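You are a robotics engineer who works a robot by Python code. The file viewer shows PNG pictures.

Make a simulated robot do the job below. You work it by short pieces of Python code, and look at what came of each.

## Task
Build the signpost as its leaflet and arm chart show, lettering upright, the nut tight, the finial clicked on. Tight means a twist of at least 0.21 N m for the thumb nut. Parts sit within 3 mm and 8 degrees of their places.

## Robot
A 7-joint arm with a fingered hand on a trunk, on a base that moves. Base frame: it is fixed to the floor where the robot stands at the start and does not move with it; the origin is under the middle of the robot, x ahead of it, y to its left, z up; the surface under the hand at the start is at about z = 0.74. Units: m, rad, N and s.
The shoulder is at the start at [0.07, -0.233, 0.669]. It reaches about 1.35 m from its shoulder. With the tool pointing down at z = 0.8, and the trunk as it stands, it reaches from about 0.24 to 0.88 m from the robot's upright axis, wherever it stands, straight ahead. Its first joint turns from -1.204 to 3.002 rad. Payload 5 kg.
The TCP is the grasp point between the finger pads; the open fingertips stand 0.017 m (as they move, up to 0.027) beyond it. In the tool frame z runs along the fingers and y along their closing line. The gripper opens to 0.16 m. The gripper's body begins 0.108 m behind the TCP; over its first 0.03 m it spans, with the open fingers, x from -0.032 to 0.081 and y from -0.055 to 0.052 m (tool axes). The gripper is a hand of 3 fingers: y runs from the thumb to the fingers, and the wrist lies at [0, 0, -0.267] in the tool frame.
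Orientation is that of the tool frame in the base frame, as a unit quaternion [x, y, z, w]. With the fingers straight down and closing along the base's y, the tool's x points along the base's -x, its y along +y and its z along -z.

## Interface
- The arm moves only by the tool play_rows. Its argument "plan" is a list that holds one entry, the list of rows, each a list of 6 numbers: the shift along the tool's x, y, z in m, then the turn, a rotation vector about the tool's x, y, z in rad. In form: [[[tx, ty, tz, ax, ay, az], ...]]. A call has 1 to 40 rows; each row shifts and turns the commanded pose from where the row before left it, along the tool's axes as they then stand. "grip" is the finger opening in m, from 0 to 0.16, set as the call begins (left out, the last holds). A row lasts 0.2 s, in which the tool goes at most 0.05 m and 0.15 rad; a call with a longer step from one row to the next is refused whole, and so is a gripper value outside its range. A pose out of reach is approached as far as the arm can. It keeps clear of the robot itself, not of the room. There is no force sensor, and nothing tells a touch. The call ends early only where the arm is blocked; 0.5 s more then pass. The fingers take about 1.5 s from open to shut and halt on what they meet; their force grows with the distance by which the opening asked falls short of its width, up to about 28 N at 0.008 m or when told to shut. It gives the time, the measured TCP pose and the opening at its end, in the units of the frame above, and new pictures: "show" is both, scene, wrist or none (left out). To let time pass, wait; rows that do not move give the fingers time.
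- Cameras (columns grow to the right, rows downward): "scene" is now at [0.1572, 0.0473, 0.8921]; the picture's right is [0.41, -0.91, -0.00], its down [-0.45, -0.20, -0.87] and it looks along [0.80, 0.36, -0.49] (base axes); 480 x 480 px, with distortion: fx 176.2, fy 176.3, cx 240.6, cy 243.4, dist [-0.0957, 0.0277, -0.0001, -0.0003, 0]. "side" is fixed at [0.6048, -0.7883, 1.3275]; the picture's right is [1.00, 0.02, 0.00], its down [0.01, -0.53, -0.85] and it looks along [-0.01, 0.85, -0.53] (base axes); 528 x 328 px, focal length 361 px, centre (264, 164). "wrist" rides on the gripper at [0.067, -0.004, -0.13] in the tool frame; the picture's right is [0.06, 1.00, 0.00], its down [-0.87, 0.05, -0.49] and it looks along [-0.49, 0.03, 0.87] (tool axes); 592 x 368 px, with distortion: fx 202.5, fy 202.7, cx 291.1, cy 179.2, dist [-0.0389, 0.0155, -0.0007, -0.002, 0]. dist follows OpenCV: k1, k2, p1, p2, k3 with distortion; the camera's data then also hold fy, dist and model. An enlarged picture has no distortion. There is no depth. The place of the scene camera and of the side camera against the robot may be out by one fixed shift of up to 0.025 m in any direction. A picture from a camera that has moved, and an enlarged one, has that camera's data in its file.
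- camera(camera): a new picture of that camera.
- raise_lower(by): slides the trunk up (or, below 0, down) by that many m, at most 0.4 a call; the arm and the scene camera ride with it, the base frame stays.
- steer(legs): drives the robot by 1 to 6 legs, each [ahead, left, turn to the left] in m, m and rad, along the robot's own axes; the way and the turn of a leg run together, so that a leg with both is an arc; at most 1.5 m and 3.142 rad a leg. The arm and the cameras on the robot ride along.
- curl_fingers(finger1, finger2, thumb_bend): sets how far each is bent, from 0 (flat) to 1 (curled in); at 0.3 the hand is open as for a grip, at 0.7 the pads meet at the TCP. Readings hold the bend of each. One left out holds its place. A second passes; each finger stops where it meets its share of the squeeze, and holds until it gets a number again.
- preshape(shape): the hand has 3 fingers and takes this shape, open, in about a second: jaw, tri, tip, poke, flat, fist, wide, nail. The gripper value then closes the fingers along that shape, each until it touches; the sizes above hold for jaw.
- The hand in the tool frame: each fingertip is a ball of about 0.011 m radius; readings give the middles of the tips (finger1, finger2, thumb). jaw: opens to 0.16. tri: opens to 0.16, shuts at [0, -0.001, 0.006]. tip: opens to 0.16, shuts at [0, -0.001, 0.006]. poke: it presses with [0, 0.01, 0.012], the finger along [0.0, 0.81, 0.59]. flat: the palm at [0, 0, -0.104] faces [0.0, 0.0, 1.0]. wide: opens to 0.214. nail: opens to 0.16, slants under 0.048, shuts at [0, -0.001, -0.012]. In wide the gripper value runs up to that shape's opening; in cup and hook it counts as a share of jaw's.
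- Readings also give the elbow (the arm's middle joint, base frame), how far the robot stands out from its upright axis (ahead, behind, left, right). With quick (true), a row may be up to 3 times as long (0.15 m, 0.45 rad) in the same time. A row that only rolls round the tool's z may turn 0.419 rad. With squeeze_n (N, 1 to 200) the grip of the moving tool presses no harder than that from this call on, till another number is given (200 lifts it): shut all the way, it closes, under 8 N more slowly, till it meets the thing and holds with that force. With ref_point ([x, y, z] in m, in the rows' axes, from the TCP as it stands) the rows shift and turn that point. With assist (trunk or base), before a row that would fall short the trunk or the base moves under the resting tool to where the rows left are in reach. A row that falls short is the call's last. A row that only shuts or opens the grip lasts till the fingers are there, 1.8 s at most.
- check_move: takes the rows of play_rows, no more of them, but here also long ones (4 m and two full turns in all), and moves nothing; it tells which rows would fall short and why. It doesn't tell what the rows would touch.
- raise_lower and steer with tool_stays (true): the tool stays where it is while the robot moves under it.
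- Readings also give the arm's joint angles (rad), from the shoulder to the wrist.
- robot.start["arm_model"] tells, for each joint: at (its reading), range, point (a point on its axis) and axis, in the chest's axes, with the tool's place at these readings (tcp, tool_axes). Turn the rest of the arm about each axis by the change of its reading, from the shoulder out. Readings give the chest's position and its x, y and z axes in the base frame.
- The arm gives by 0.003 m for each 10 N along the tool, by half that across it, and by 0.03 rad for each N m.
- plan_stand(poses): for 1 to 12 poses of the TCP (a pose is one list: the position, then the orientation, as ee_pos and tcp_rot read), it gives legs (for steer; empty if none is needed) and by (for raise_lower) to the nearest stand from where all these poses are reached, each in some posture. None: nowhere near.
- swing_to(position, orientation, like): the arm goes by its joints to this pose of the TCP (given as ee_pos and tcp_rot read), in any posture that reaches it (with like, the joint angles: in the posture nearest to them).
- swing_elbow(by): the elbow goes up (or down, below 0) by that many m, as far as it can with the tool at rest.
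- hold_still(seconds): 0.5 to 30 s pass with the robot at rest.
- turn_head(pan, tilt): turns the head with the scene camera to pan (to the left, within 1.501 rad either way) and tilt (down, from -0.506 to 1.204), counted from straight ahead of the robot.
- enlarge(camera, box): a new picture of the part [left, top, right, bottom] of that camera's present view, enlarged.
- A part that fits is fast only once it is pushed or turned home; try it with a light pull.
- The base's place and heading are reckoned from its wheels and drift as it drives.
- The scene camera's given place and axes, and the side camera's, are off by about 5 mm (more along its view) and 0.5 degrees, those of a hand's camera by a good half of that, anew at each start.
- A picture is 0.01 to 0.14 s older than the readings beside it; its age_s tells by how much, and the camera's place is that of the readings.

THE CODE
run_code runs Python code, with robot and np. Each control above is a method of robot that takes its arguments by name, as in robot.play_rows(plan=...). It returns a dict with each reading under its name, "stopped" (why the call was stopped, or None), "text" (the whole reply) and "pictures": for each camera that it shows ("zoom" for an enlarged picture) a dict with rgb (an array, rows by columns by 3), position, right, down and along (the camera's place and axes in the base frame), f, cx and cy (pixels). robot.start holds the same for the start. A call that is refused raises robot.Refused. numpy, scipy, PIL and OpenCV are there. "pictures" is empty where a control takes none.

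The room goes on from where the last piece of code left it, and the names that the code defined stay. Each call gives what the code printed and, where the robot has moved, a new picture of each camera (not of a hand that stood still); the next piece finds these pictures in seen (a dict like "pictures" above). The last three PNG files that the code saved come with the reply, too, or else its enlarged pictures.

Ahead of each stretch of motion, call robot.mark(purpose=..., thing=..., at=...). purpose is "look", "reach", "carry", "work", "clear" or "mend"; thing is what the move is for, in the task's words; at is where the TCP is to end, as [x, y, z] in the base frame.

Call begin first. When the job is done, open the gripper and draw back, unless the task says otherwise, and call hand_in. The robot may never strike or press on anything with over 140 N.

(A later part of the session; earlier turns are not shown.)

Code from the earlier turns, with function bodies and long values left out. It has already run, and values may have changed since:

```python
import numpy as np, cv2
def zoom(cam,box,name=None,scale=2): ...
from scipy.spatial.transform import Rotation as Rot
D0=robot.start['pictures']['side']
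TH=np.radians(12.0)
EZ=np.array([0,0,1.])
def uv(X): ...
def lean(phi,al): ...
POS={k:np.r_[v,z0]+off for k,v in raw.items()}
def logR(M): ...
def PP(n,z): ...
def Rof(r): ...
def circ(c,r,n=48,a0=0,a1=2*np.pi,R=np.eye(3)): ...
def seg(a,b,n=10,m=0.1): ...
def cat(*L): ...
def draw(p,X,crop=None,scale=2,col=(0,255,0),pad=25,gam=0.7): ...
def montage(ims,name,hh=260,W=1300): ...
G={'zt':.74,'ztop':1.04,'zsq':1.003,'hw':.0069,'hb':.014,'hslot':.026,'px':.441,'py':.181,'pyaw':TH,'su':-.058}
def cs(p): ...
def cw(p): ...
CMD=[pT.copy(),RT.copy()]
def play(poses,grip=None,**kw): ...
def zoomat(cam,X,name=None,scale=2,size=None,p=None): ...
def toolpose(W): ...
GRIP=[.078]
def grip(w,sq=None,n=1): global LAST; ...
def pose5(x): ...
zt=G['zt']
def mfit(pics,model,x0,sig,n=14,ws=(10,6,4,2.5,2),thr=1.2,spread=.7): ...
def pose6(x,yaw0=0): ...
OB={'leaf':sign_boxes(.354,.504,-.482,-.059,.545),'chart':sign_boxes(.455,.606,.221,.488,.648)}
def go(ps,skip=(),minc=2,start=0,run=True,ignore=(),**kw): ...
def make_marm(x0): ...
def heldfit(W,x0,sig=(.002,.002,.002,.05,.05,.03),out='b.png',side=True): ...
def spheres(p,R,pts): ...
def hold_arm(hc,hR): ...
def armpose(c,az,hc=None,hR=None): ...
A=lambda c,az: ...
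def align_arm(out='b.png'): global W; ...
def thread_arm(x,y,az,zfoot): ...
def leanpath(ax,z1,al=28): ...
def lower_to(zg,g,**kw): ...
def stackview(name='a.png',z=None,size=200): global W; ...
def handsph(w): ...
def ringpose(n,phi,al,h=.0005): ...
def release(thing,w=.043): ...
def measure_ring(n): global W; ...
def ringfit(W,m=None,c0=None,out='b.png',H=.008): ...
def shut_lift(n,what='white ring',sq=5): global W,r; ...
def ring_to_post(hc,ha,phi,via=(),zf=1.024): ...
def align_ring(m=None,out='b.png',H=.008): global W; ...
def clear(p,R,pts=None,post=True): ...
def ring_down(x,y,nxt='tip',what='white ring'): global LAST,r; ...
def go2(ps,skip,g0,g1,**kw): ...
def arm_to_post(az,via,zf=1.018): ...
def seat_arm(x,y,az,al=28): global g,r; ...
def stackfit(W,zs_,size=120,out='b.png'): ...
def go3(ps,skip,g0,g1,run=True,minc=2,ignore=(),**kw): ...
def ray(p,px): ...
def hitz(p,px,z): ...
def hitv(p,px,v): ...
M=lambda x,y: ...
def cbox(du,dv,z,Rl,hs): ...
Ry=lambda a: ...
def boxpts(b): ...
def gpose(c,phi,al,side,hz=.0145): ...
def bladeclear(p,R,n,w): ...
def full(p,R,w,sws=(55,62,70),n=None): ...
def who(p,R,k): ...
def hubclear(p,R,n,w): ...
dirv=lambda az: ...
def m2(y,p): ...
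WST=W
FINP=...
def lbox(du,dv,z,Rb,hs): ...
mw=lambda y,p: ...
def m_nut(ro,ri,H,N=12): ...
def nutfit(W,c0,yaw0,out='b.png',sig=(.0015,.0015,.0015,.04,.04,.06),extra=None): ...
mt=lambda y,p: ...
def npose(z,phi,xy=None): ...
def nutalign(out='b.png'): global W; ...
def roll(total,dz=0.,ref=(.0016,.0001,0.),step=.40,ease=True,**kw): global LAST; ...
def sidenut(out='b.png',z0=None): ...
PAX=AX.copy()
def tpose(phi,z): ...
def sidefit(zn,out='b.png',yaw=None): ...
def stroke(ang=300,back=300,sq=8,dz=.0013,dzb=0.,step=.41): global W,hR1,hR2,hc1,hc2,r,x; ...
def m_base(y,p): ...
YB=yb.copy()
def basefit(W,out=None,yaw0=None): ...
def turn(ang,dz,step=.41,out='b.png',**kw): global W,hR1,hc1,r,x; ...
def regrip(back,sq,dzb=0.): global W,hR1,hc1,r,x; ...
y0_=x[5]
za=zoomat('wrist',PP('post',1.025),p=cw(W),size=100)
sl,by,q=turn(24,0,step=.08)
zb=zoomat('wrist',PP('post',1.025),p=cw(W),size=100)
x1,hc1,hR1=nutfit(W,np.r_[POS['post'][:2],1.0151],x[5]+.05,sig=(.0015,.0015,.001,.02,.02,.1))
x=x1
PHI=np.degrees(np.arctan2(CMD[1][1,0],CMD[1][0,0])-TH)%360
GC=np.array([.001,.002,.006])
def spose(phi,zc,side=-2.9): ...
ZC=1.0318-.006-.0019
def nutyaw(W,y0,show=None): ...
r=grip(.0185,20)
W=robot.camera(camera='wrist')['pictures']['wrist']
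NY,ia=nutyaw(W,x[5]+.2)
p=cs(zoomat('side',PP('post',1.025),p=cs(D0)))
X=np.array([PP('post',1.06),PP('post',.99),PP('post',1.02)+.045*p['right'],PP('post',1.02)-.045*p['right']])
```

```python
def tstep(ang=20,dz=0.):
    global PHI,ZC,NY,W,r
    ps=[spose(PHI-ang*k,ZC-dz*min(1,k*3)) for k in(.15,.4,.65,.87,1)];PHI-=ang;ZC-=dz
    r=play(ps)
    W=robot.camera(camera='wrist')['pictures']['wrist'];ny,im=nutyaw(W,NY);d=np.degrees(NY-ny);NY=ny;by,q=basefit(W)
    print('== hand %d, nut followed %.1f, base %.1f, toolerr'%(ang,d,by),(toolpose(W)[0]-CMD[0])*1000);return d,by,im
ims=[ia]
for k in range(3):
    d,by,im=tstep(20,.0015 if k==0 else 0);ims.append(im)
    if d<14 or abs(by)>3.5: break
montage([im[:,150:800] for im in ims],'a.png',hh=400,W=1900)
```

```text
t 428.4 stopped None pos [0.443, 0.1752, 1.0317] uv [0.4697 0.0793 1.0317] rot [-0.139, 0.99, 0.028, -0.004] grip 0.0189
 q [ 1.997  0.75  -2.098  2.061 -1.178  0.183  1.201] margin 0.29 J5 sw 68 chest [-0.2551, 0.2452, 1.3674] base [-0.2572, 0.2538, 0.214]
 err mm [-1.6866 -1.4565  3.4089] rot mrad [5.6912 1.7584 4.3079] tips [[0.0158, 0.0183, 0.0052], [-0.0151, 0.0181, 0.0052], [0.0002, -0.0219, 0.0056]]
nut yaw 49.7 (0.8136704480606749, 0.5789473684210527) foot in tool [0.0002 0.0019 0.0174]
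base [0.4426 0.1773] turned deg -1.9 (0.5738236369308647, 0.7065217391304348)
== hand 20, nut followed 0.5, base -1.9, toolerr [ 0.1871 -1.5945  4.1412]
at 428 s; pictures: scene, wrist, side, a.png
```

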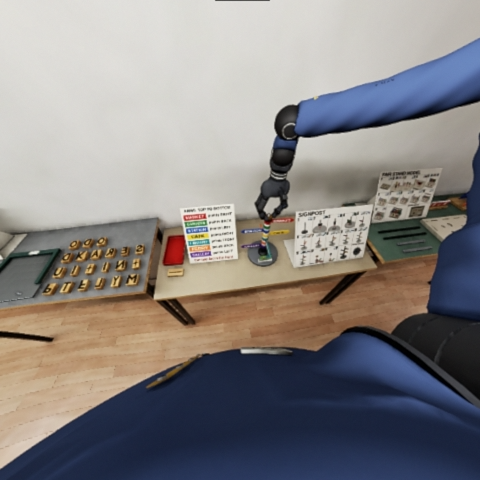

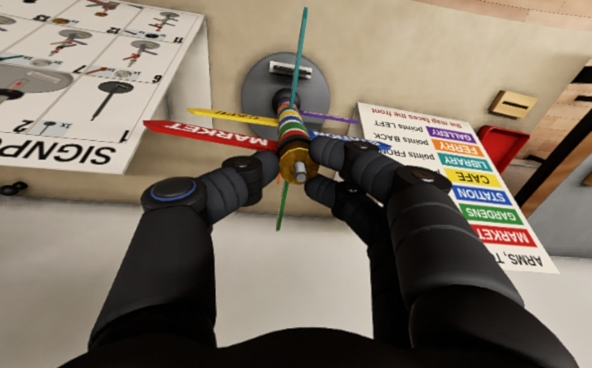

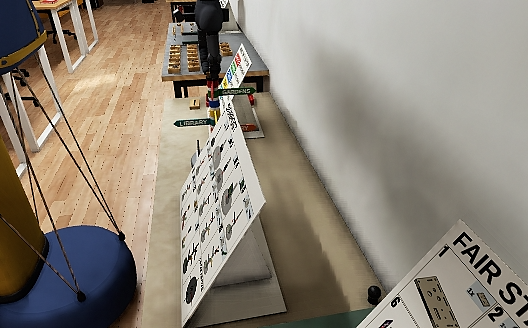

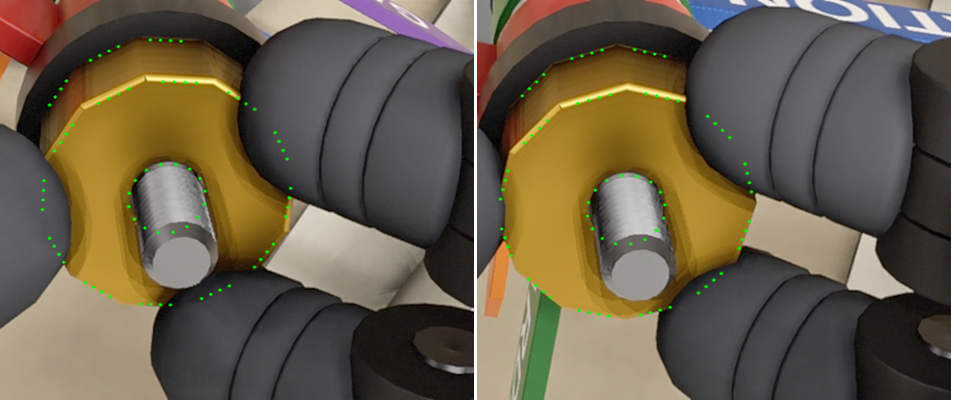

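```python
ZC-=.0015
r=play([spose(PHI,ZC)]*3,grip=.015,squeeze_n=26)
W=robot.camera(camera='wrist')['pictures']['wrist'];ny,ia=nutyaw(W,NY+.15);print('yaw change on squeezing',np.degrees(ny-NY),(toolpose(W)[0]-CMD[0])*1000);NY=ny
d,by,im=tstep(20,0)
p=cs(zoomat('side',PP('post',1.025),p=cs(D0)))
montage([ia[:,150:800],im[:,150:800],draw(p,X,True,pad=5,scale=5,gam=.5)],'a.png',hh=420,W=1900)
```

```text
t 429.5 stopped None pos [0.4448, 0.1756, 1.0323] uv [0.4716 0.0793 1.0323] rot [-0.136, 0.99, 0.027, -0.004] grip 0.0172
 q [ 2.     0.747 -2.108  2.058 -1.169  0.182  1.203] margin 0.30 J5 sw 68 chest [-0.254, 0.2453, 1.3689] base [-0.2571, 0.2538, 0.214]
 err mm [ 0.1134 -1.0565  5.5089] rot mrad [ 3.6917  1.6358 -1.6269] tips [[0.0151, 0.0201, 0.0056], [-0.0146, 0.0131, 0.0035], [-0.0003, -0.018, 0.0038]]
nut yaw 48.5 (0.40265648180117, 0.618421052631579) foot in tool [0.0026 0.0027 0.0164]
yaw change on squeezing -1.1451760683419538 [ 1.4709 -0.8869  5.4611]
t 431.0 stopped None pos [0.4453, 0.1735, 1.0317] uv [0.4716 0.0771 1.0317] rot [0.036, 0.999, 0.026, 0.003] grip 0.0187
 q [ 1.993  0.757 -2.087  2.073 -1.187  0.157  1.555] margin 0.28 J5 sw 69 chest [-0.2548, 0.2446, 1.3657] base [-0.2571, 0.2538, 0.214]
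 err mm [ 1.3738 -2.731   4.9089] rot mrad [ 1.2686 -4.2263  2.2407] tips [[0.0148, 0.0228, 0.0072], [-0.0141, 0.0142, 0.004], [-0.0002, -0.0211, 0.0057]]
nut yaw 39.2 (0.4556688837999292, 0.75) foot in tool [0.0041 0.005  0.0163]
base [0.4403 0.1786] turned deg -1.7 (0.5419323677006396, 0.6521739130434783)
== hand 20, nut followed 9.3, base -1.7, toolerr [ 0.878  -3.4378  4.1124]
at 431 s; pictures: scene, wrist, side, a.png
```

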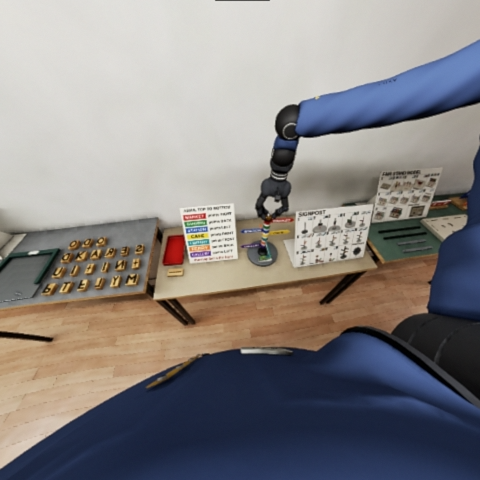

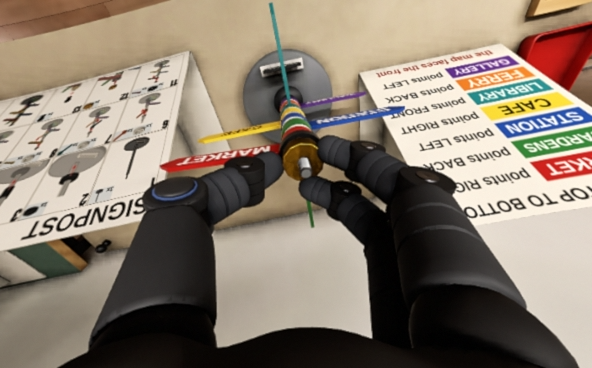

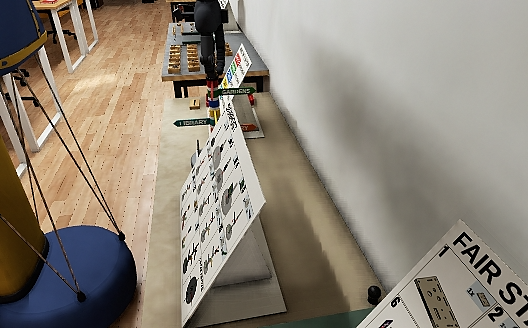

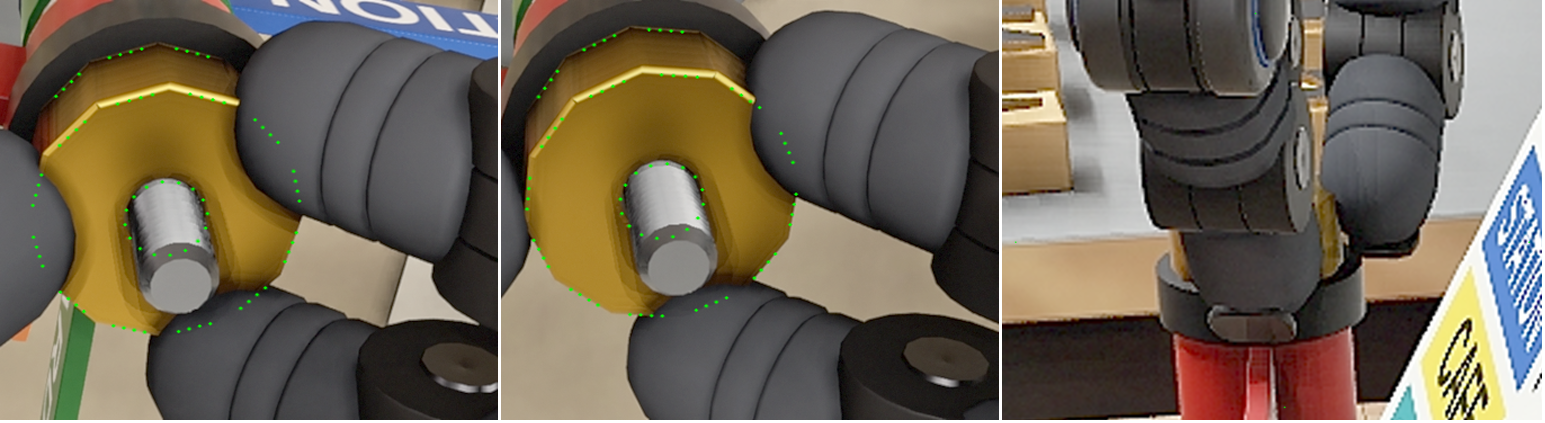

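```python
Wl=W;tpl,tRl=toolpose(W);zl=zoomat('wrist',PP('post',.756),p=cw(W),size=592)
r=grip(.034);GRIP[0]=.034
print('rot err',logR(Rof(r)@CMD[1].T)*1000)
W=robot.camera(camera='wrist')['pictures']['wrist'];ny,ia=nutyaw(W,NY+.15);print('yaw change on opening',np.degrees(ny-NY),(toolpose(W)[0]-CMD[0])*1000);NY=ny
by,q=basefit(W,'c.png')
zu=zoomat('wrist',PP('post',.756),p=cw(W),size=592)
# turn of the hand between loaded and free, from the far, fixed scene
ga_,gb_=[cv2.cvtColor(z['rgb'],cv2.COLOR_RGB2GRAY) for z in(zl,zu)];hh_,ww_=ga_.shape
mask=np.zeros_like(ga_);mask[:int(hh_*.42),:int(ww_*.36)]=255;mask[:int(hh_*.45),int(ww_*.72):]=255;mask[:int(hh_*.55),int(ww_*.8):]=255
pa=cv2.goodFeaturesToTrack(ga_,400,.01,6,mask=mask);pb_,st,_=cv2.calcOpticalFlowPyrLK(ga_,gb_,pa,None,winSize=(21,21),maxLevel=3);pa=pa[st==1];pb_=pb_[st==1]
M_,inl=cv2.estimateAffinePartial2D(pa,pb_,ransacReprojThreshold=1.0);print(len(pa),inl.sum(),'image turn mrad',np.arctan2(M_[1,0],M_[0,0])*1000,M_[:,2])
p=cs(zoomat('side',PP('post',1.025),p=cs(D0)));p['rgb']=(255*(p['rgb']/255.)**.7).astype(np.uint8)
montage([ia,draw(p,np.vstack([X,circ(PP('post',1.045),.003,12)[0]]),True,pad=5,scale=5,gam=1)],'a.png',hh=420,W=1900)
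```

```text
grip 0.0349 t 432.3 bend [0.62, 0.61, 0.61] tips [[0.0146, 0.0283, 0.0058], [-0.0157, 0.029, 0.0064], [0.0004, -0.0286, 0.0047]] err [ 0.6738 -0.431   0.4089]
rot err [ 1.3429 -2.2283  2.2912]
nut yaw 39.3 (0.4558352774009836, 0.75) foot in tool [0.0026 0.0026 0.0119]
yaw change on opening 0.11767052945346831 [0.4825 0.8616 0.1414]
base [0.4406 0.18  ] turned deg -1.8 (0.44754035674988574, 0.7065217391304348)
319 289 image turn mrad -0.2770695819120491 [-4.8579  0.4191]
at 432 s; pictures: scene, wrist, side, c.png, a.png
```

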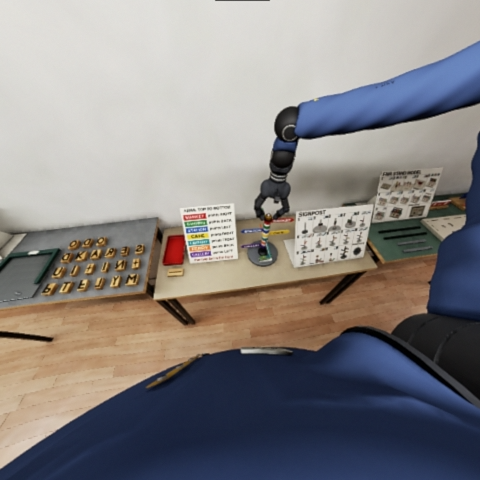

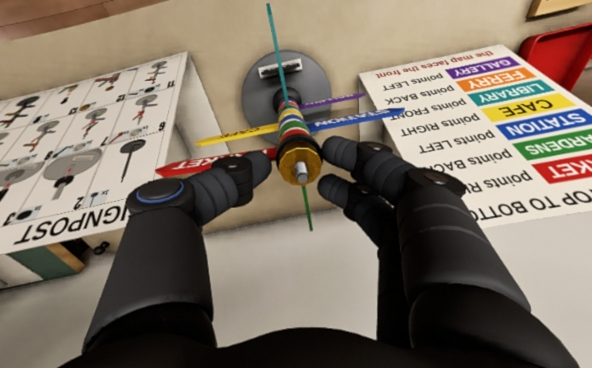

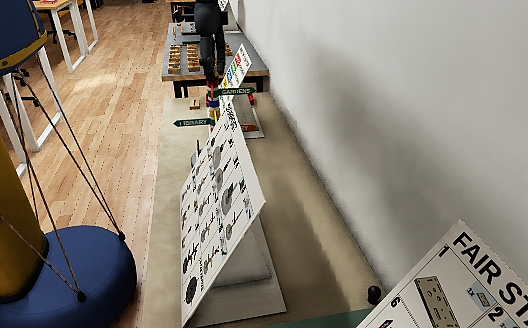

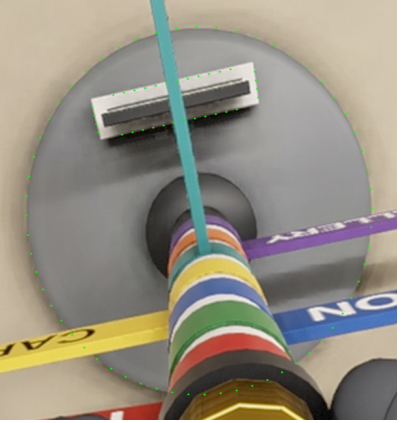

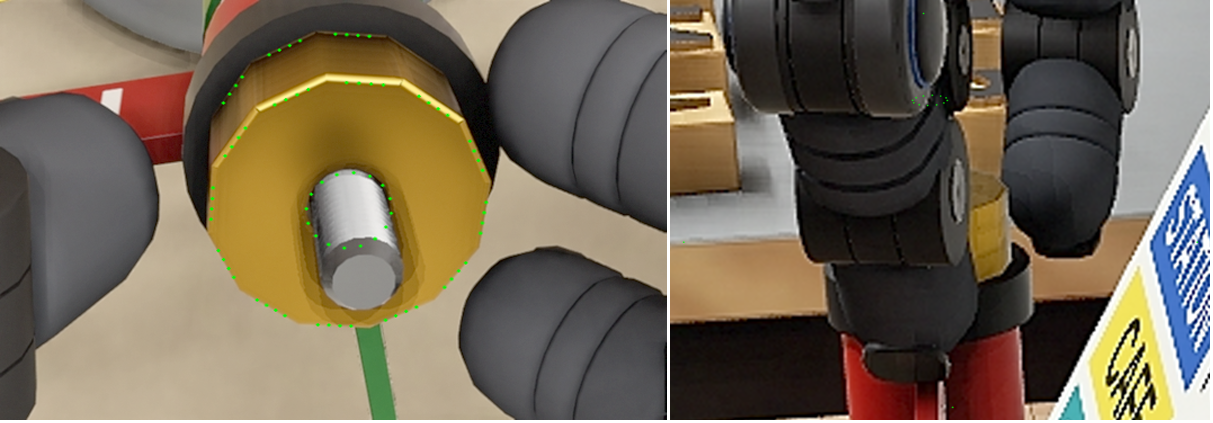

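```python
PAX=PAX+[-.0026,.0007];ZC+=.0028
r=play([spose(PHI,ZC)])
r=grip(.016,26);GRIP[0]=.02
W=robot.camera(camera='wrist')['pictures']['wrist'];ny,ia=nutyaw(W,NY+.15);print('yaw change on squeezing',np.degrees(ny-NY),(toolpose(W)[0]-CMD[0])*1000);NY=ny
d,by,im=tstep(20,0.001)
p=cs(zoomat('side',PP('post',1.025),p=cs(D0)))
montage([ia[:,150:800],im[:,150:800],draw(p,X,True,pad=5,scale=5,gam=.5)],'a.png',hh=420,W=1900)
```

```text
t 432.9 stopped None pos [0.4419, 0.1765, 1.0301] uv [0.4689 0.0808 1.0301] rot [0.036, 0.999, 0.026, 0.002] grip 0.0334
 q [ 1.991  0.754 -2.086  2.08  -1.187  0.154  1.566] margin 0.28 J5 sw 69 chest [-0.2535, 0.2465, 1.365] base [-0.2572, 0.2538, 0.214]
 err mm [ 0.5738 -0.431   0.5089] rot mrad [ 1.3429 -2.2283  2.2912] tips [[0.0146, 0.0283, 0.0058], [-0.0157, 0.029, 0.0064], [0.0004, -0.0286, 0.0047]]
grip 0.0216 t 434.2 bend [0.65, 0.66, 0.65] tips [[0.0148, 0.0212, 0.0063], [-0.0153, 0.0194, 0.0047], [-0.0002, -0.0214, 0.0042]] err [ 1.1738 -2.331  -0.5911]
nut yaw 39.5 (0.5197351550143915, 0.7631578947368421) foot in tool [0.0004 0.0025 0.0138]
yaw change on squeezing 0.15690354145047508 [ 1.3515 -1.0351 -0.4088]
t 435.5 stopped None pos [0.4395, 0.1757, 1.0292] uv [0.4664 0.0805 1.0292] rot [0.205, 0.978, 0.025, 0.003] grip 0.0207
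 q [ 1.97   0.761 -2.063  2.091 -1.203  0.129  1.915] margin 0.26 J5 sw 70 chest [-0.254, 0.2463, 1.3696] base [-0.2572, 0.2538, 0.214]
 err mm [-0.9662 -1.0913  0.6089] rot mrad [ 1.3977  4.1783 10.3227] tips [[0.0146, 0.0201, 0.0056], [-0.0153, 0.0193, 0.0061], [-0.0002, -0.0214, 0.0042]]
nut yaw 31.8 (0.461450298217557, 0.7894736842105263) foot in tool [-0.0006  0.0027  0.0141]
base [0.4413 0.1784] turned deg -1.4 (0.5121298216363552, 0.7065217391304348)
== hand 20, nut followed 7.7, base -1.4, toolerr [-0.1599 -1.2411  1.1476]
at 436 s; pictures: scene, wrist, side, a.png
```

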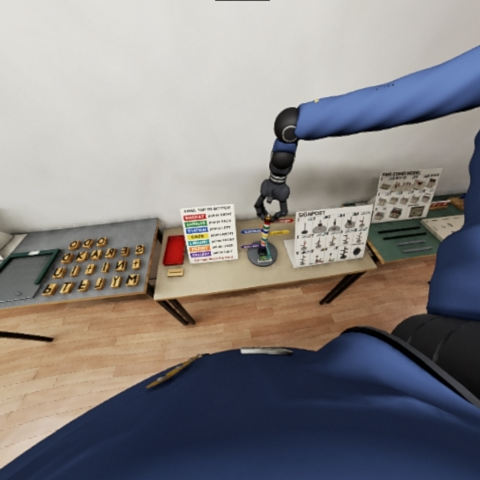

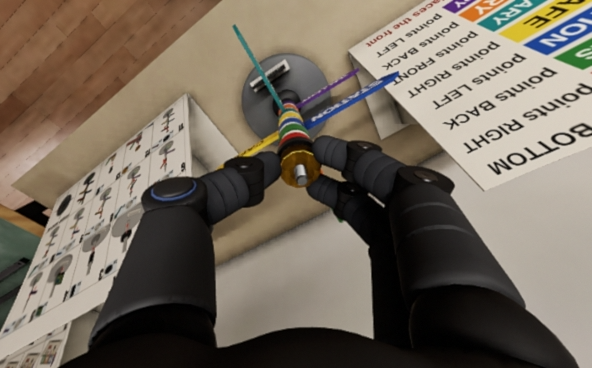

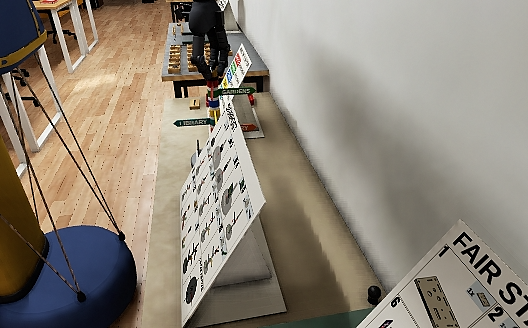

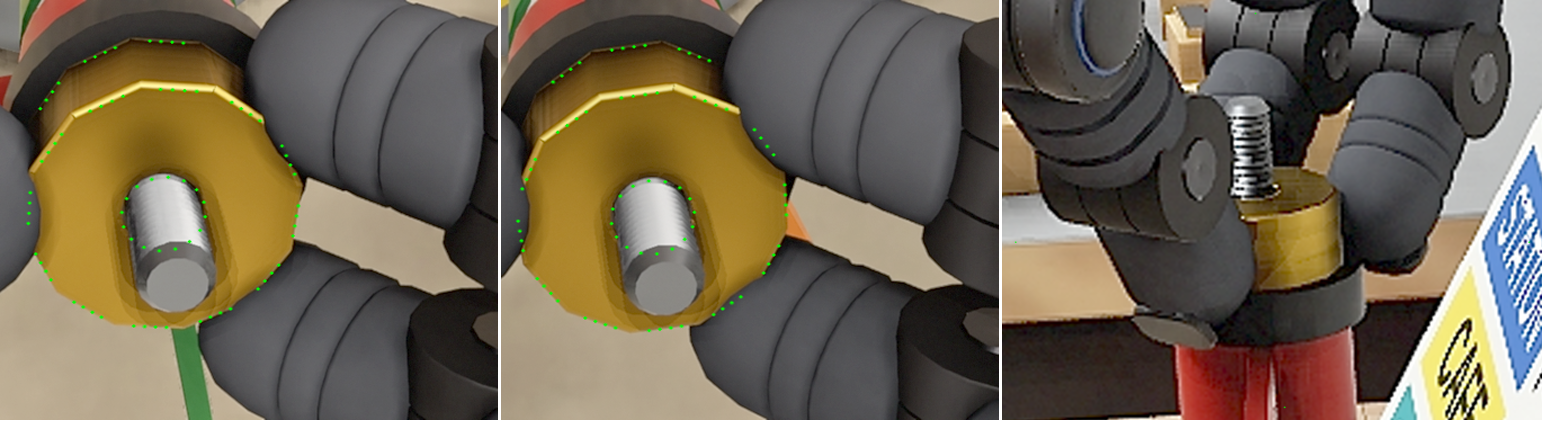

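```python
def imturn(za,zb):
    ga_,gb_=[cv2.cvtColor(z['rgb'],cv2.COLOR_RGB2GRAY) for z in(za,zb)];hh_,ww_=ga_.shape
    mask=np.zeros_like(ga_);mask[:int(hh_*.42),:int(ww_*.36)]=255;mask[:int(hh_*.45),int(ww_*.72):]=255;mask[:int(hh_*.8),:int(ww_*.2)]=255;mask[:int(hh_*.55),int(ww_*.82):]=255
    pa=cv2.goodFeaturesToTrack(ga_,500,.01,6,mask=mask);pb_,st,_=cv2.calcOpticalFlowPyrLK(ga_,gb_,pa,None,winSize=(21,21),maxLevel=3);pa=pa[st==1];pb_=pb_[st==1]
    M_,inl=cv2.estimateAffinePartial2D(pa,pb_,ransacReprojThreshold=1.0);print(len(pa),inl.sum(),'image turn mrad %.1f'%(np.arctan2(M_[1,0],M_[0,0])*1000),M_[:,2])
zl=zoomat('wrist',PP('post',.756),p=cw(W),size=592)
robot.mark(purpose='clear',thing='thumb nut',at=[float(v) for v in PP('post',1.075)])
r=grip(.036);GRIP[0]=.036
print('rot err',logR(Rof(r)@CMD[1].T)*1000,r['joint angles'])
W=robot.camera(camera='wrist')['pictures']['wrist'];ny,ia=nutyaw(W,NY+.15);print('yaw change on opening',np.degrees(ny-NY));NY=ny
zu=zoomat('wrist',PP('post',.756),p=cw(W),size=592);imturn(zl,zu);basefit(W,'c.png')
```

```text
grip 0.0367 t 436.7 bend [0.61, 0.61, 0.61] tips [[0.0152, 0.0278, 0.006], [-0.0151, 0.0275, 0.0056], [0.0007, -0.0306, 0.005]] err [-0.4662 -0.7913  0.2089]
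rot err [-0.5149  4.7927  2.4878] [1.97, 0.759, -2.063, 2.089, -1.204, 0.127, 1.923]
nut yaw 32.7 (0.439219653998145, 0.6842105263157895) foot in tool [-0.0003  0.0021  0.0136]
yaw change on opening 0.8897934482095583
304 173 image turn mrad -8.2 [-1.4012  1.2507]
base [0.4404 0.1794] turned deg -1.5 (0.5899488521727893, 0.7065217391304348)
at 437 s; pictures: scene, wrist, side, c.png
```

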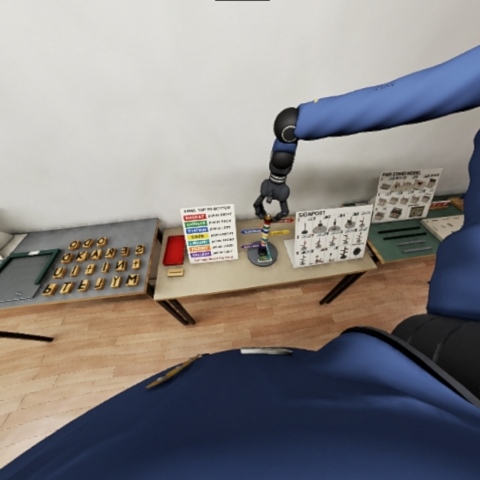

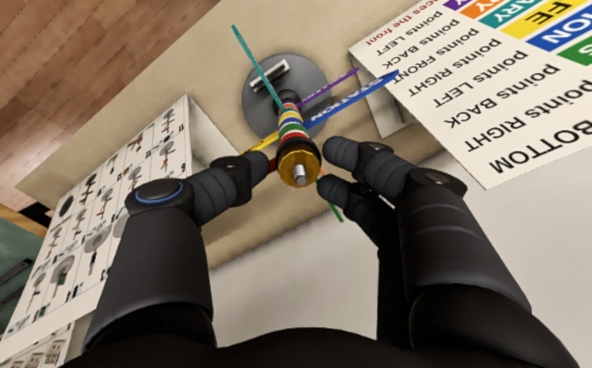

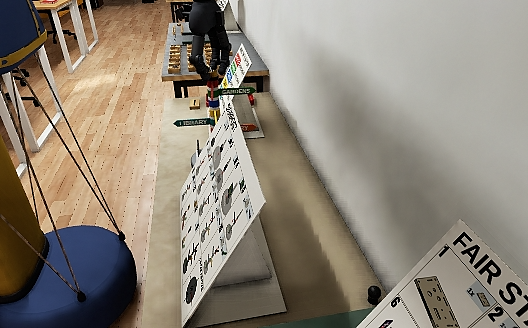

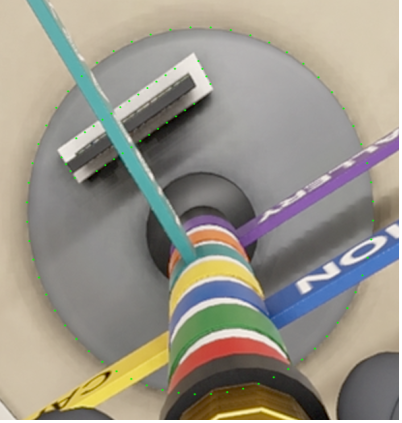

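```python
robot.mark(purpose='work',thing='thumb nut',at=[float(v) for v in CMD[0]])
r=grip(.013,200);GRIP[0]=.02
W=robot.camera(camera='wrist')['pictures']['wrist'];ny,ia=nutyaw(W,NY+.15);print('yaw change on squeezing',np.degrees(ny-NY),(toolpose(W)[0]-CMD[0])*1000);NY=ny
d,by,im=tstep(20,0);ims=[ia,im]
T_=np.array(r['fingertips'])
if abs(by)<3 and abs(T_[0,1]-T_[1,1])<.005: d,by,im=tstep(20,0);ims.append(im)
montage([i_[:,150:800] for i_ in ims],'a.png',hh=400,W=1900)
```

```text
grip 0.0216 t 437.8 bend [0.65, 0.66, 0.64] tips [[0.0143, 0.0201, 0.0068], [-0.0149, 0.0187, 0.0056], [-0.0004, -0.021, 0.0045]] err [ 0.0338 -0.4913  0.9089]
nut yaw 32.0 (0.4721054628069852, 0.75) foot in tool [-0.0001  0.0017  0.0138]
yaw change on squeezing -0.6940995208780862 [-0.0291  0.334   0.9327]
t 439.2 stopped None pos [0.4365, 0.1789, 1.0292] uv [0.4642 0.0842 1.0292] rot [0.37, 0.928, 0.027, 0.005] grip 0.0196
 q [ 1.958  0.764 -2.044  2.103 -1.215  0.106  2.272] margin 0.25 J5 sw 71 chest [-0.2548, 0.247, 1.3693] base [-0.2572, 0.2539, 0.214]
 err mm [-3.1102  1.9458  0.6089] rot mrad [ 9.7945  5.4451 14.0064] tips [[0.0143, 0.0174, 0.0057], [-0.0153, 0.0208, 0.0059], [0.0004, -0.0194, 0.0032]]
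nut yaw 29.5 (0.7959770047409116, 0.6842105263157895) foot in tool [-0.0041  0.0022  0.0144]
base [0.4403 0.1789] turned deg -1.2 (0.5095288406751797, 0.6956521739130435)
== hand 20, nut followed 2.5, base -1.2, toolerr [-2.3549  1.5186  0.9579]
t 440.7 stopped None pos [0.4378, 0.1813, 1.0308] uv [0.4659 0.0863 1.0308] rot [0.53, 0.847, 0.027, 0.011] grip 0.0177
 q [ 1.95   0.759 -2.025  2.107 -1.239  0.089  2.642] margin 0.23 J5 sw 71 chest [-0.254, 0.2486, 1.368] base [-0.2572, 0.2538, 0.214]
 err mm [-1.0615  3.9     2.2089] rot mrad [11.988  -1.8232  3.5769] tips [[0.0144, 0.0152, 0.0047], [-0.0153, 0.0213, 0.0069], [-0.0004, -0.0171, 0.0025]]
nut yaw 25.9 (0.6344137914270735, 0.618421052631579) foot in tool [-0.0073  0.0028  0.0149]
base [0.4434 0.1799] turned deg -3.4 (0.28580483636661225, 0.6521739130434783)
== hand 20, nut followed 3.6, base -3.4, toolerr [-0.0374  4.2008  3.1399]
at 441 s; pictures: scene, wrist, side, a.png
```

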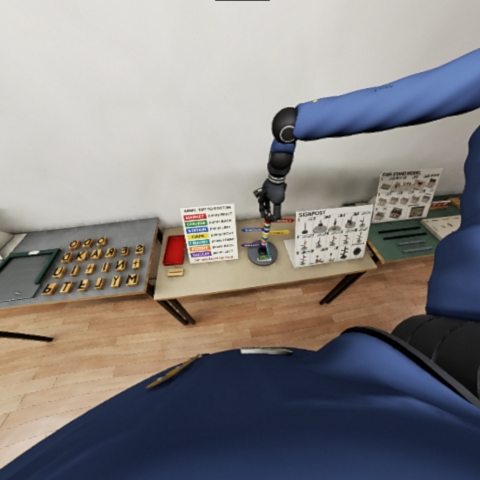

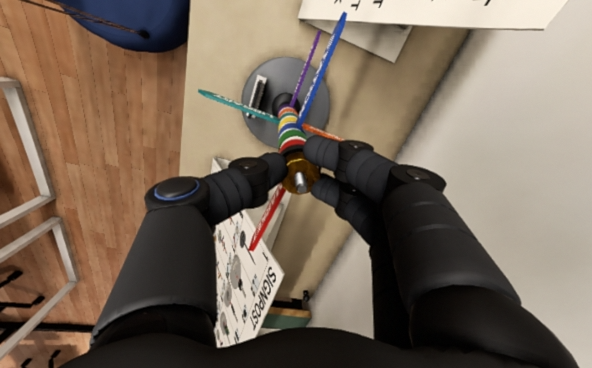

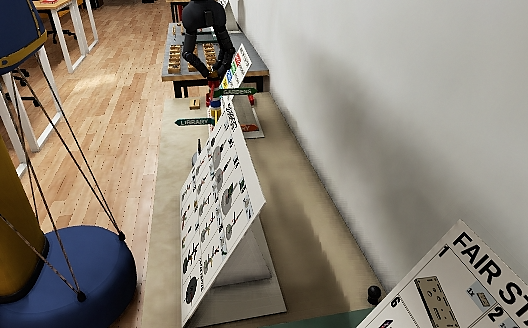

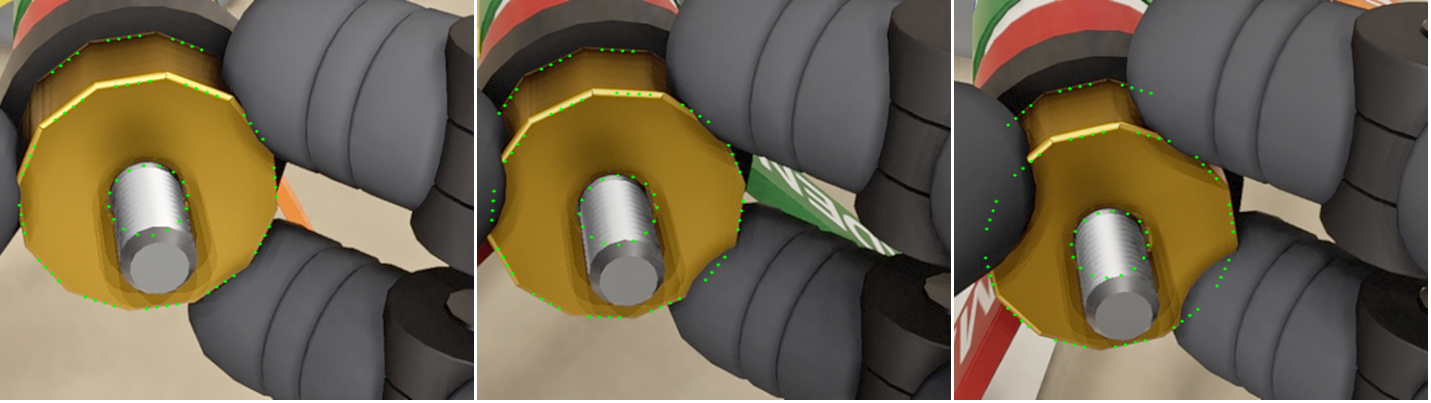

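```python
robot.mark(purpose='clear',thing='thumb nut',at=[float(v) for v in PP('post',1.075)])
r=grip(.038);GRIP[0]=.038
W=robot.camera(camera='wrist')['pictures']['wrist'];ny,ia=nutyaw(W,NY+.15);print('yaw change on opening',np.degrees(ny-NY));NY=ny
by,q=basefit(W,'c.png');sidefit(1.015,'a.png');print(toolpose(W)[0]-CMD[0])
```

```text
grip 0.0385 t 442.2 bend [0.6, 0.6, 0.6] tips [[0.015, 0.0298, 0.0069], [-0.0155, 0.03, 0.0057], [0.0003, -0.031, 0.0047]] err [-0.3615  0.5     1.8089]
nut yaw 25.0 (0.3503513335960975, 0.7763157894736842) foot in tool [-0.0014  0.0054  0.0142]
yaw change on opening -0.903054222379317
base [0.4453 0.1798] turned deg -4.1 (0.31225149645132605, 0.7934782608695652)
side: nut foot 1.0162 (0.31967928431832915, 0.8333333333333334) washer foot (near rim) 1.0076 (0.12710261716583648, 0.78125) gap mm -0.4
[0.001  0.0001 0.0013]
at 442 s; pictures: scene, wrist, side, c.png, a.png
```

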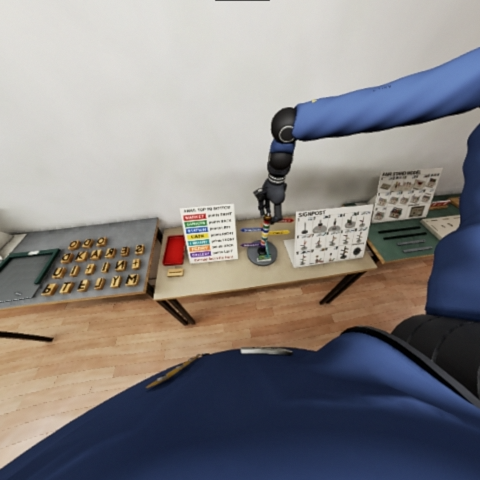

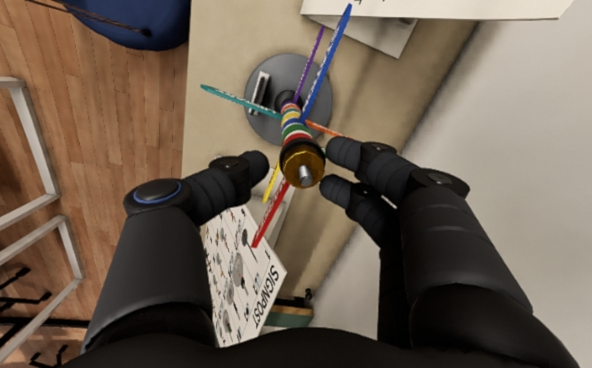

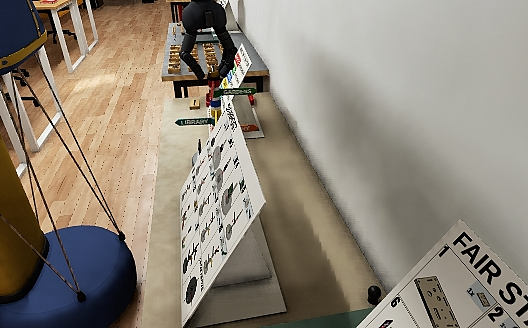

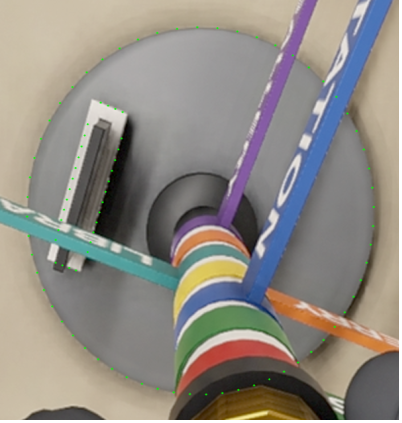

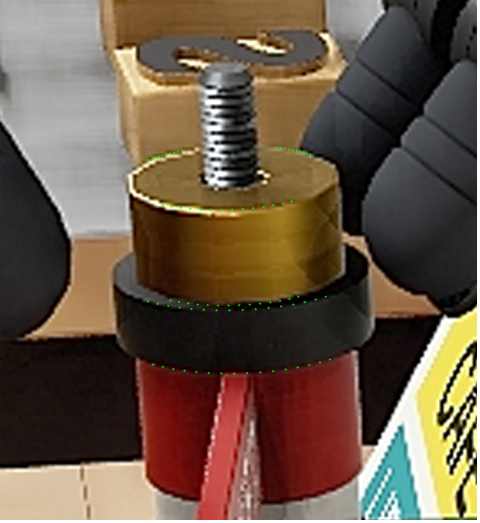

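```python
def basefit2(W):
    pw=cw(zoomat('wrist',PP('post',.756),p=cw(W),size=200));f=lambda y,p:m_base(np.r_[y,YB[3:]],p)
    y,q=mfit([pw],f,[*POS['post'][:2],G['pyaw']-.07],[.002,.002,.03],n=8,ws=(10,6,3,2));return y,q
def armcheck(W,names,side=(),out='a.png'):
    yb_,q=basefit2(W);print('base',yb_[:2],np.degrees(yb_[2]-G['pyaw']),q);ims=[]
    for nm,z,az in names:
        x0=np.r_[yb_[:2],z,0,0,yb_[2]+np.radians(az-2)];m=make_marm(x0);c,R=pose6(x0)
        pics=[cw(zoomat('wrist',c+R@[.07,0,.015],p=cw(W),size=170))]
        if nm in side: pics.append(cs(zoomat('side',c+R@[.06,0,.01],p=cs(D0))))
        for p in pics: p['rgb']=(255*(p['rgb']/255.)**.7).astype(np.uint8)
        xx,q=mfit(pics,m,x0,[.0006,.0006,.0007,.012,.012,.04],n=8,ws=(10,6,3,2))
        print(nm,'yaw vs base %.1f'%((np.degrees(xx[5]-yb_[2])-az+180)%360-180),'tilt',np.round(np.degrees(xx[3:5]),1),'z %.4f'%xx[2],np.round(q,2))
        ims+=[draw(p,m(xx,p)[0],True,pad=6,gam=1,scale=1) for p in pics]
    montage(ims,out,hh=300,W=1900)
ARMS=[('gallery',.8131,90),('ferry',.842,0),('library',.871,180),('cafe',.900,270),('station',.929,90),('gardens',.958,0),('market',.987,270)]
armcheck(W,[a_ for a_ in ARMS if a_[0]!='gardens'],side=('market',))
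```

```text
base [0.4453 0.1797] -4.116126006826696 (0.32188250974814103, 0.782608695652174)
gallery yaw vs base -0.5 tilt [-6.4 -6.1] z 0.8126 [0.54 0.52]
ferry yaw vs base -2.6 tilt [-2.2  6.7] z 0.8416 [1.06 0.47]
library yaw vs base -1.1 tilt [-1.1  2.9] z 0.8695 [0.64 0.54]
cafe yaw vs base 0.3 tilt [-0.3 -1.2] z 0.8984 [0.89 0.36]
station yaw vs base 2.1 tilt [18.1 -0.2] z 0.9299 [0.28 0.32]
market yaw vs base -3.6 tilt [-0.7 -0.4] z 0.9872 [0.68 0.48]
at 442 s; pictures: a.png
```

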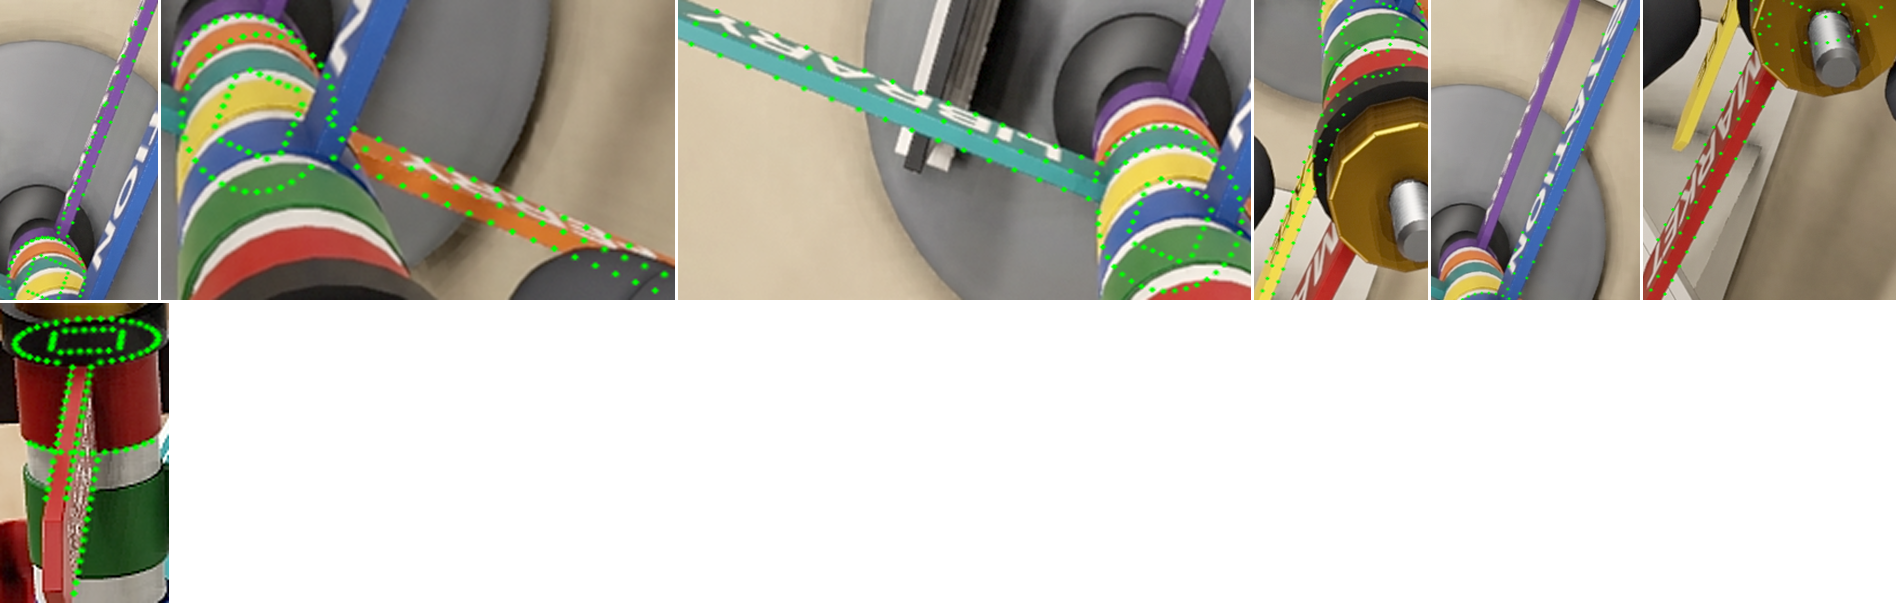

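```python
POS['post'][:2]=[.4446,.1797];BYAW=G['pyaw']-np.radians(4.1)
def m_fin(y,p,R=None):
    """y: foot xyz, tilt x y, ball radius, ball height, base radius, base height"""
    c,R=pose5(y[:5]);d=R.T@(p['position']-c);a=np.arctan2(d[1],d[0]);cb=c+R@[0,0,y[6]];v=p['position']-cb;D=np.linalg.norm(v);v/=D
    e1=np.cross(v,EZ);e1/=np.linalg.norm(e1);Rb=np.array([e1,np.cross(v,e1),v]).T;rb=y[5]
    L=[circ(cb+v*rb*rb/D,rb*np.sqrt(1-(rb/D)**2),40,R=Rb),circ(c,y[7],18,a-1.4,a+1.4,R=R),circ(c+R@[0,0,y[8]],y[7],14,a-1.3,a+1.3,R=R)]
    for s in(1,-1):k=y[7]*np.array([np.cos(a+s*1.5),np.sin(a+s*1.5),0]);L.append(seg(c+R@k,c+R@(k+[0,0,y[8]]),5))
    return cat(*L)
FP=[dict(p) for p in FINP]
for p in FP:p['rgb']=(255*(p['rgb']/255.)**.45).astype(np.uint8)
f=lambda y,p:m_fin(np.r_[y[:2]+(y[6:8] if p is FP[1] else 0),zt,0,0,y[2:6]],p)
yf,q=mfit(FP,f,[*POS['finial'][:2],.0125,.025,.01,.01,0,0],[.002,.002,.001,.003,.001,.002,.001,.001],n=10,ws=(14,8,4,2.5,2));print(yf,q,uv(np.r_[yf[:2],0]))
montage([draw(p,f(yf,p)[0],True,pad=25,gam=1,scale=2) for p in FP],'a.png',hh=600)
pS=cs(D0);print('fair leaflet top corner',uv(hitz(pS,(461,219),1.003)))
zz=cw(zoomat.__globals__['cw'](WST)) if False else cw(WST)
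print('its foot',[uv(hitz(zz,px,.7425)) for px in((47,258),(108,290))])
```

```text
[ 0.8031 -0.3302  0.0124  0.024   0.0094  0.0097 -0.0022 -0.0002] (0.37773458599140486, 0.823170731707317) [ 0.7169 -0.49    0.    ]
fair leaflet top corner [ 0.7638 -0.5694  1.003 ]
its foot [array([ 0.5302, -0.7573,  0.7425]), array([ 0.6181, -0.7727,  0.7425])]
at 442 s; pictures: a.png
```

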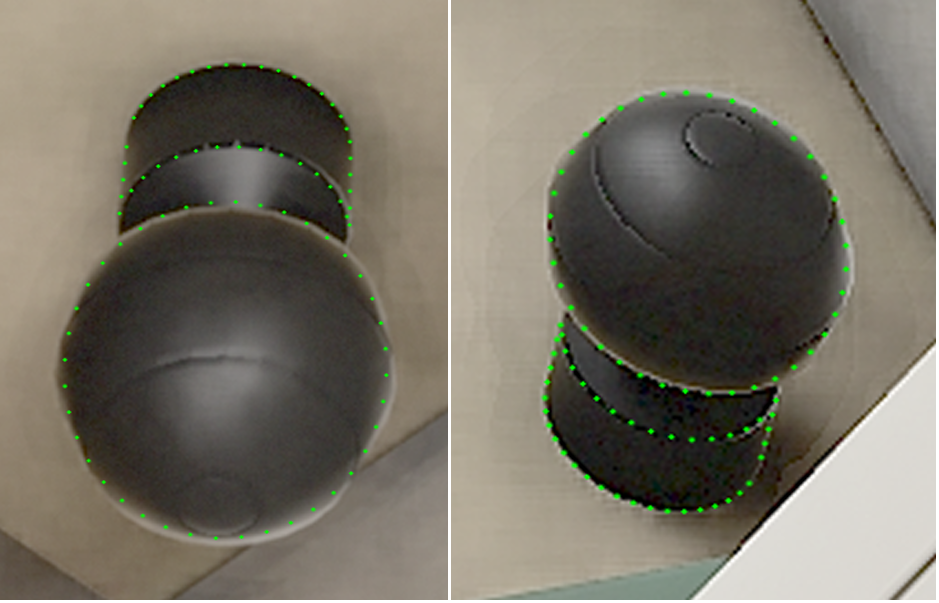

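```python
sc=zoom('scene',[360,150,460,250]);sd=cs(zoom('side',[396,200,528,282]))
montage([sc['rgb'],sd['rgb']],'a.png',hh=500,W=1700);print(sc['rgb'].shape,sd['rgb'].shape)
```

```text
(480, 480, 3) (328, 528, 3)
at 442 s; pictures: a.png
```

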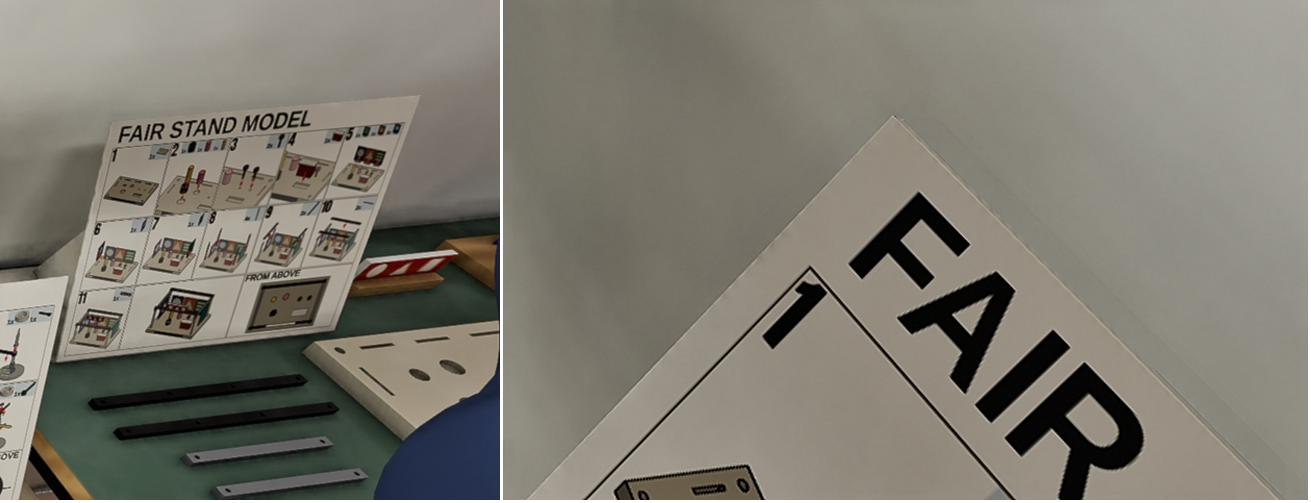

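```python
def tri(r1,r2):
    A=sum(np.eye(3)-np.outer(d,d)/(d@d) for o,d in(r1,r2));b_=sum((np.eye(3)-np.outer(d,d)/(d@d))@o for o,d in(r1,r2));return np.linalg.solve(A,b_)
Pc=tri(ray(sc,(110*.96,122*.96)),ray(sd,((893-503)*.656,116*.656)));print('corner',uv(Pc))
Pb=hitz(sc,(58*.96,361*.96),.742);print('bottom',uv(Pb))
q1,q2=uv(Pc),uv(Pb);mid=(q1+q2)/2;dd=q1-q2;L_=np.hypot(dd[0],dd[2]);an=np.arctan2(dd[2],dd[0])
OB['fair']=[(np.array([mid[0],max(q1[1],q2[1])-.2,mid[2]]),Ry(-an),np.array([L_/2+.01,.21,.01]))]
POS['finial'][:2]=yf[:2]-[.001,0];n='finial';print(uv(POS[n]))
for w in(.036,):
  GRIP[0]=w
  for phi in(172,180,188):
    for al in(6,8,10):
        p,R=gpose(POS[n],phi,al,0,.018);print(phi,al,'fair %.0f'%(clear(p,R)['fair']*1000),end=' ');full(p,R,w,sws=(55,62))
GRIP[0]=.038
```

```text
corner [ 0.7036 -0.6264  1.064 ]
bottom [ 0.6132 -0.7116  0.742 ]
[ 0.7159 -0.4898  0.7395]
172 6 fair 64 wall 6 tray 815 table 4.9  | sw55 m0.20(J4) J7 -0.02 l103 c507 | sw62 m-2.11(J3) J7 -0.46 l48 c524
172 8 fair 63 wall 7 tray 866 table 4.4  | sw55 m0.45(J4) J7 0.13 l108 c560 | sw62 m0.38(J4) J7 0.01 l107 c553
172 10 fair 62 wall 8 tray 901 table 3.8  | sw55 m0.46(J3) J7 0.19 l106 c580 | sw62 m0.51(J5) J7 0.09 l106 c579
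180 6 fair 69 wall 9 tray 793 table 4.9  | sw55 m0.12(J4) J7 -0.12 l95 c487 | sw62 m0.12(J4) J7 -0.12 l95 c487
180 8 fair 67 wall 12 tray 852 table 4.4  | sw55 m0.41(J4) J7 -0.04 l107 c556 | sw62 m0.31(J4) J7 -0.17 l106 c543
180 10 fair 66 wall 12 tray 894 table 3.8  | sw55 m0.47(J3) J7 0.03 l105 c579 | sw62 m0.48(J4) J7 -0.07 l105 c577
188 6 fair 72 wall 7 tray 841 table 4.9  | sw55 m-2.22(J3) J7 -0.49 l-40 c555 | sw62 m-1.53(J3) J7 -0.75 l42 c545
188 8 fair 70 wall 12 tray 823 table 4.4  | sw55 m0.34(J4) J7 -0.21 l105 c545 | sw62 m0.19(J4) J7 -0.37 l103 c518
188 10 fair 68 wall 16 tray 882 table 3.8  | sw55 m0.48(J3) J7 -0.13 l104 c575 | sw62 m0.42(J4) J7 -0.25 l103 c569
at 442 s; pictures: none, as the robot has not moved
```

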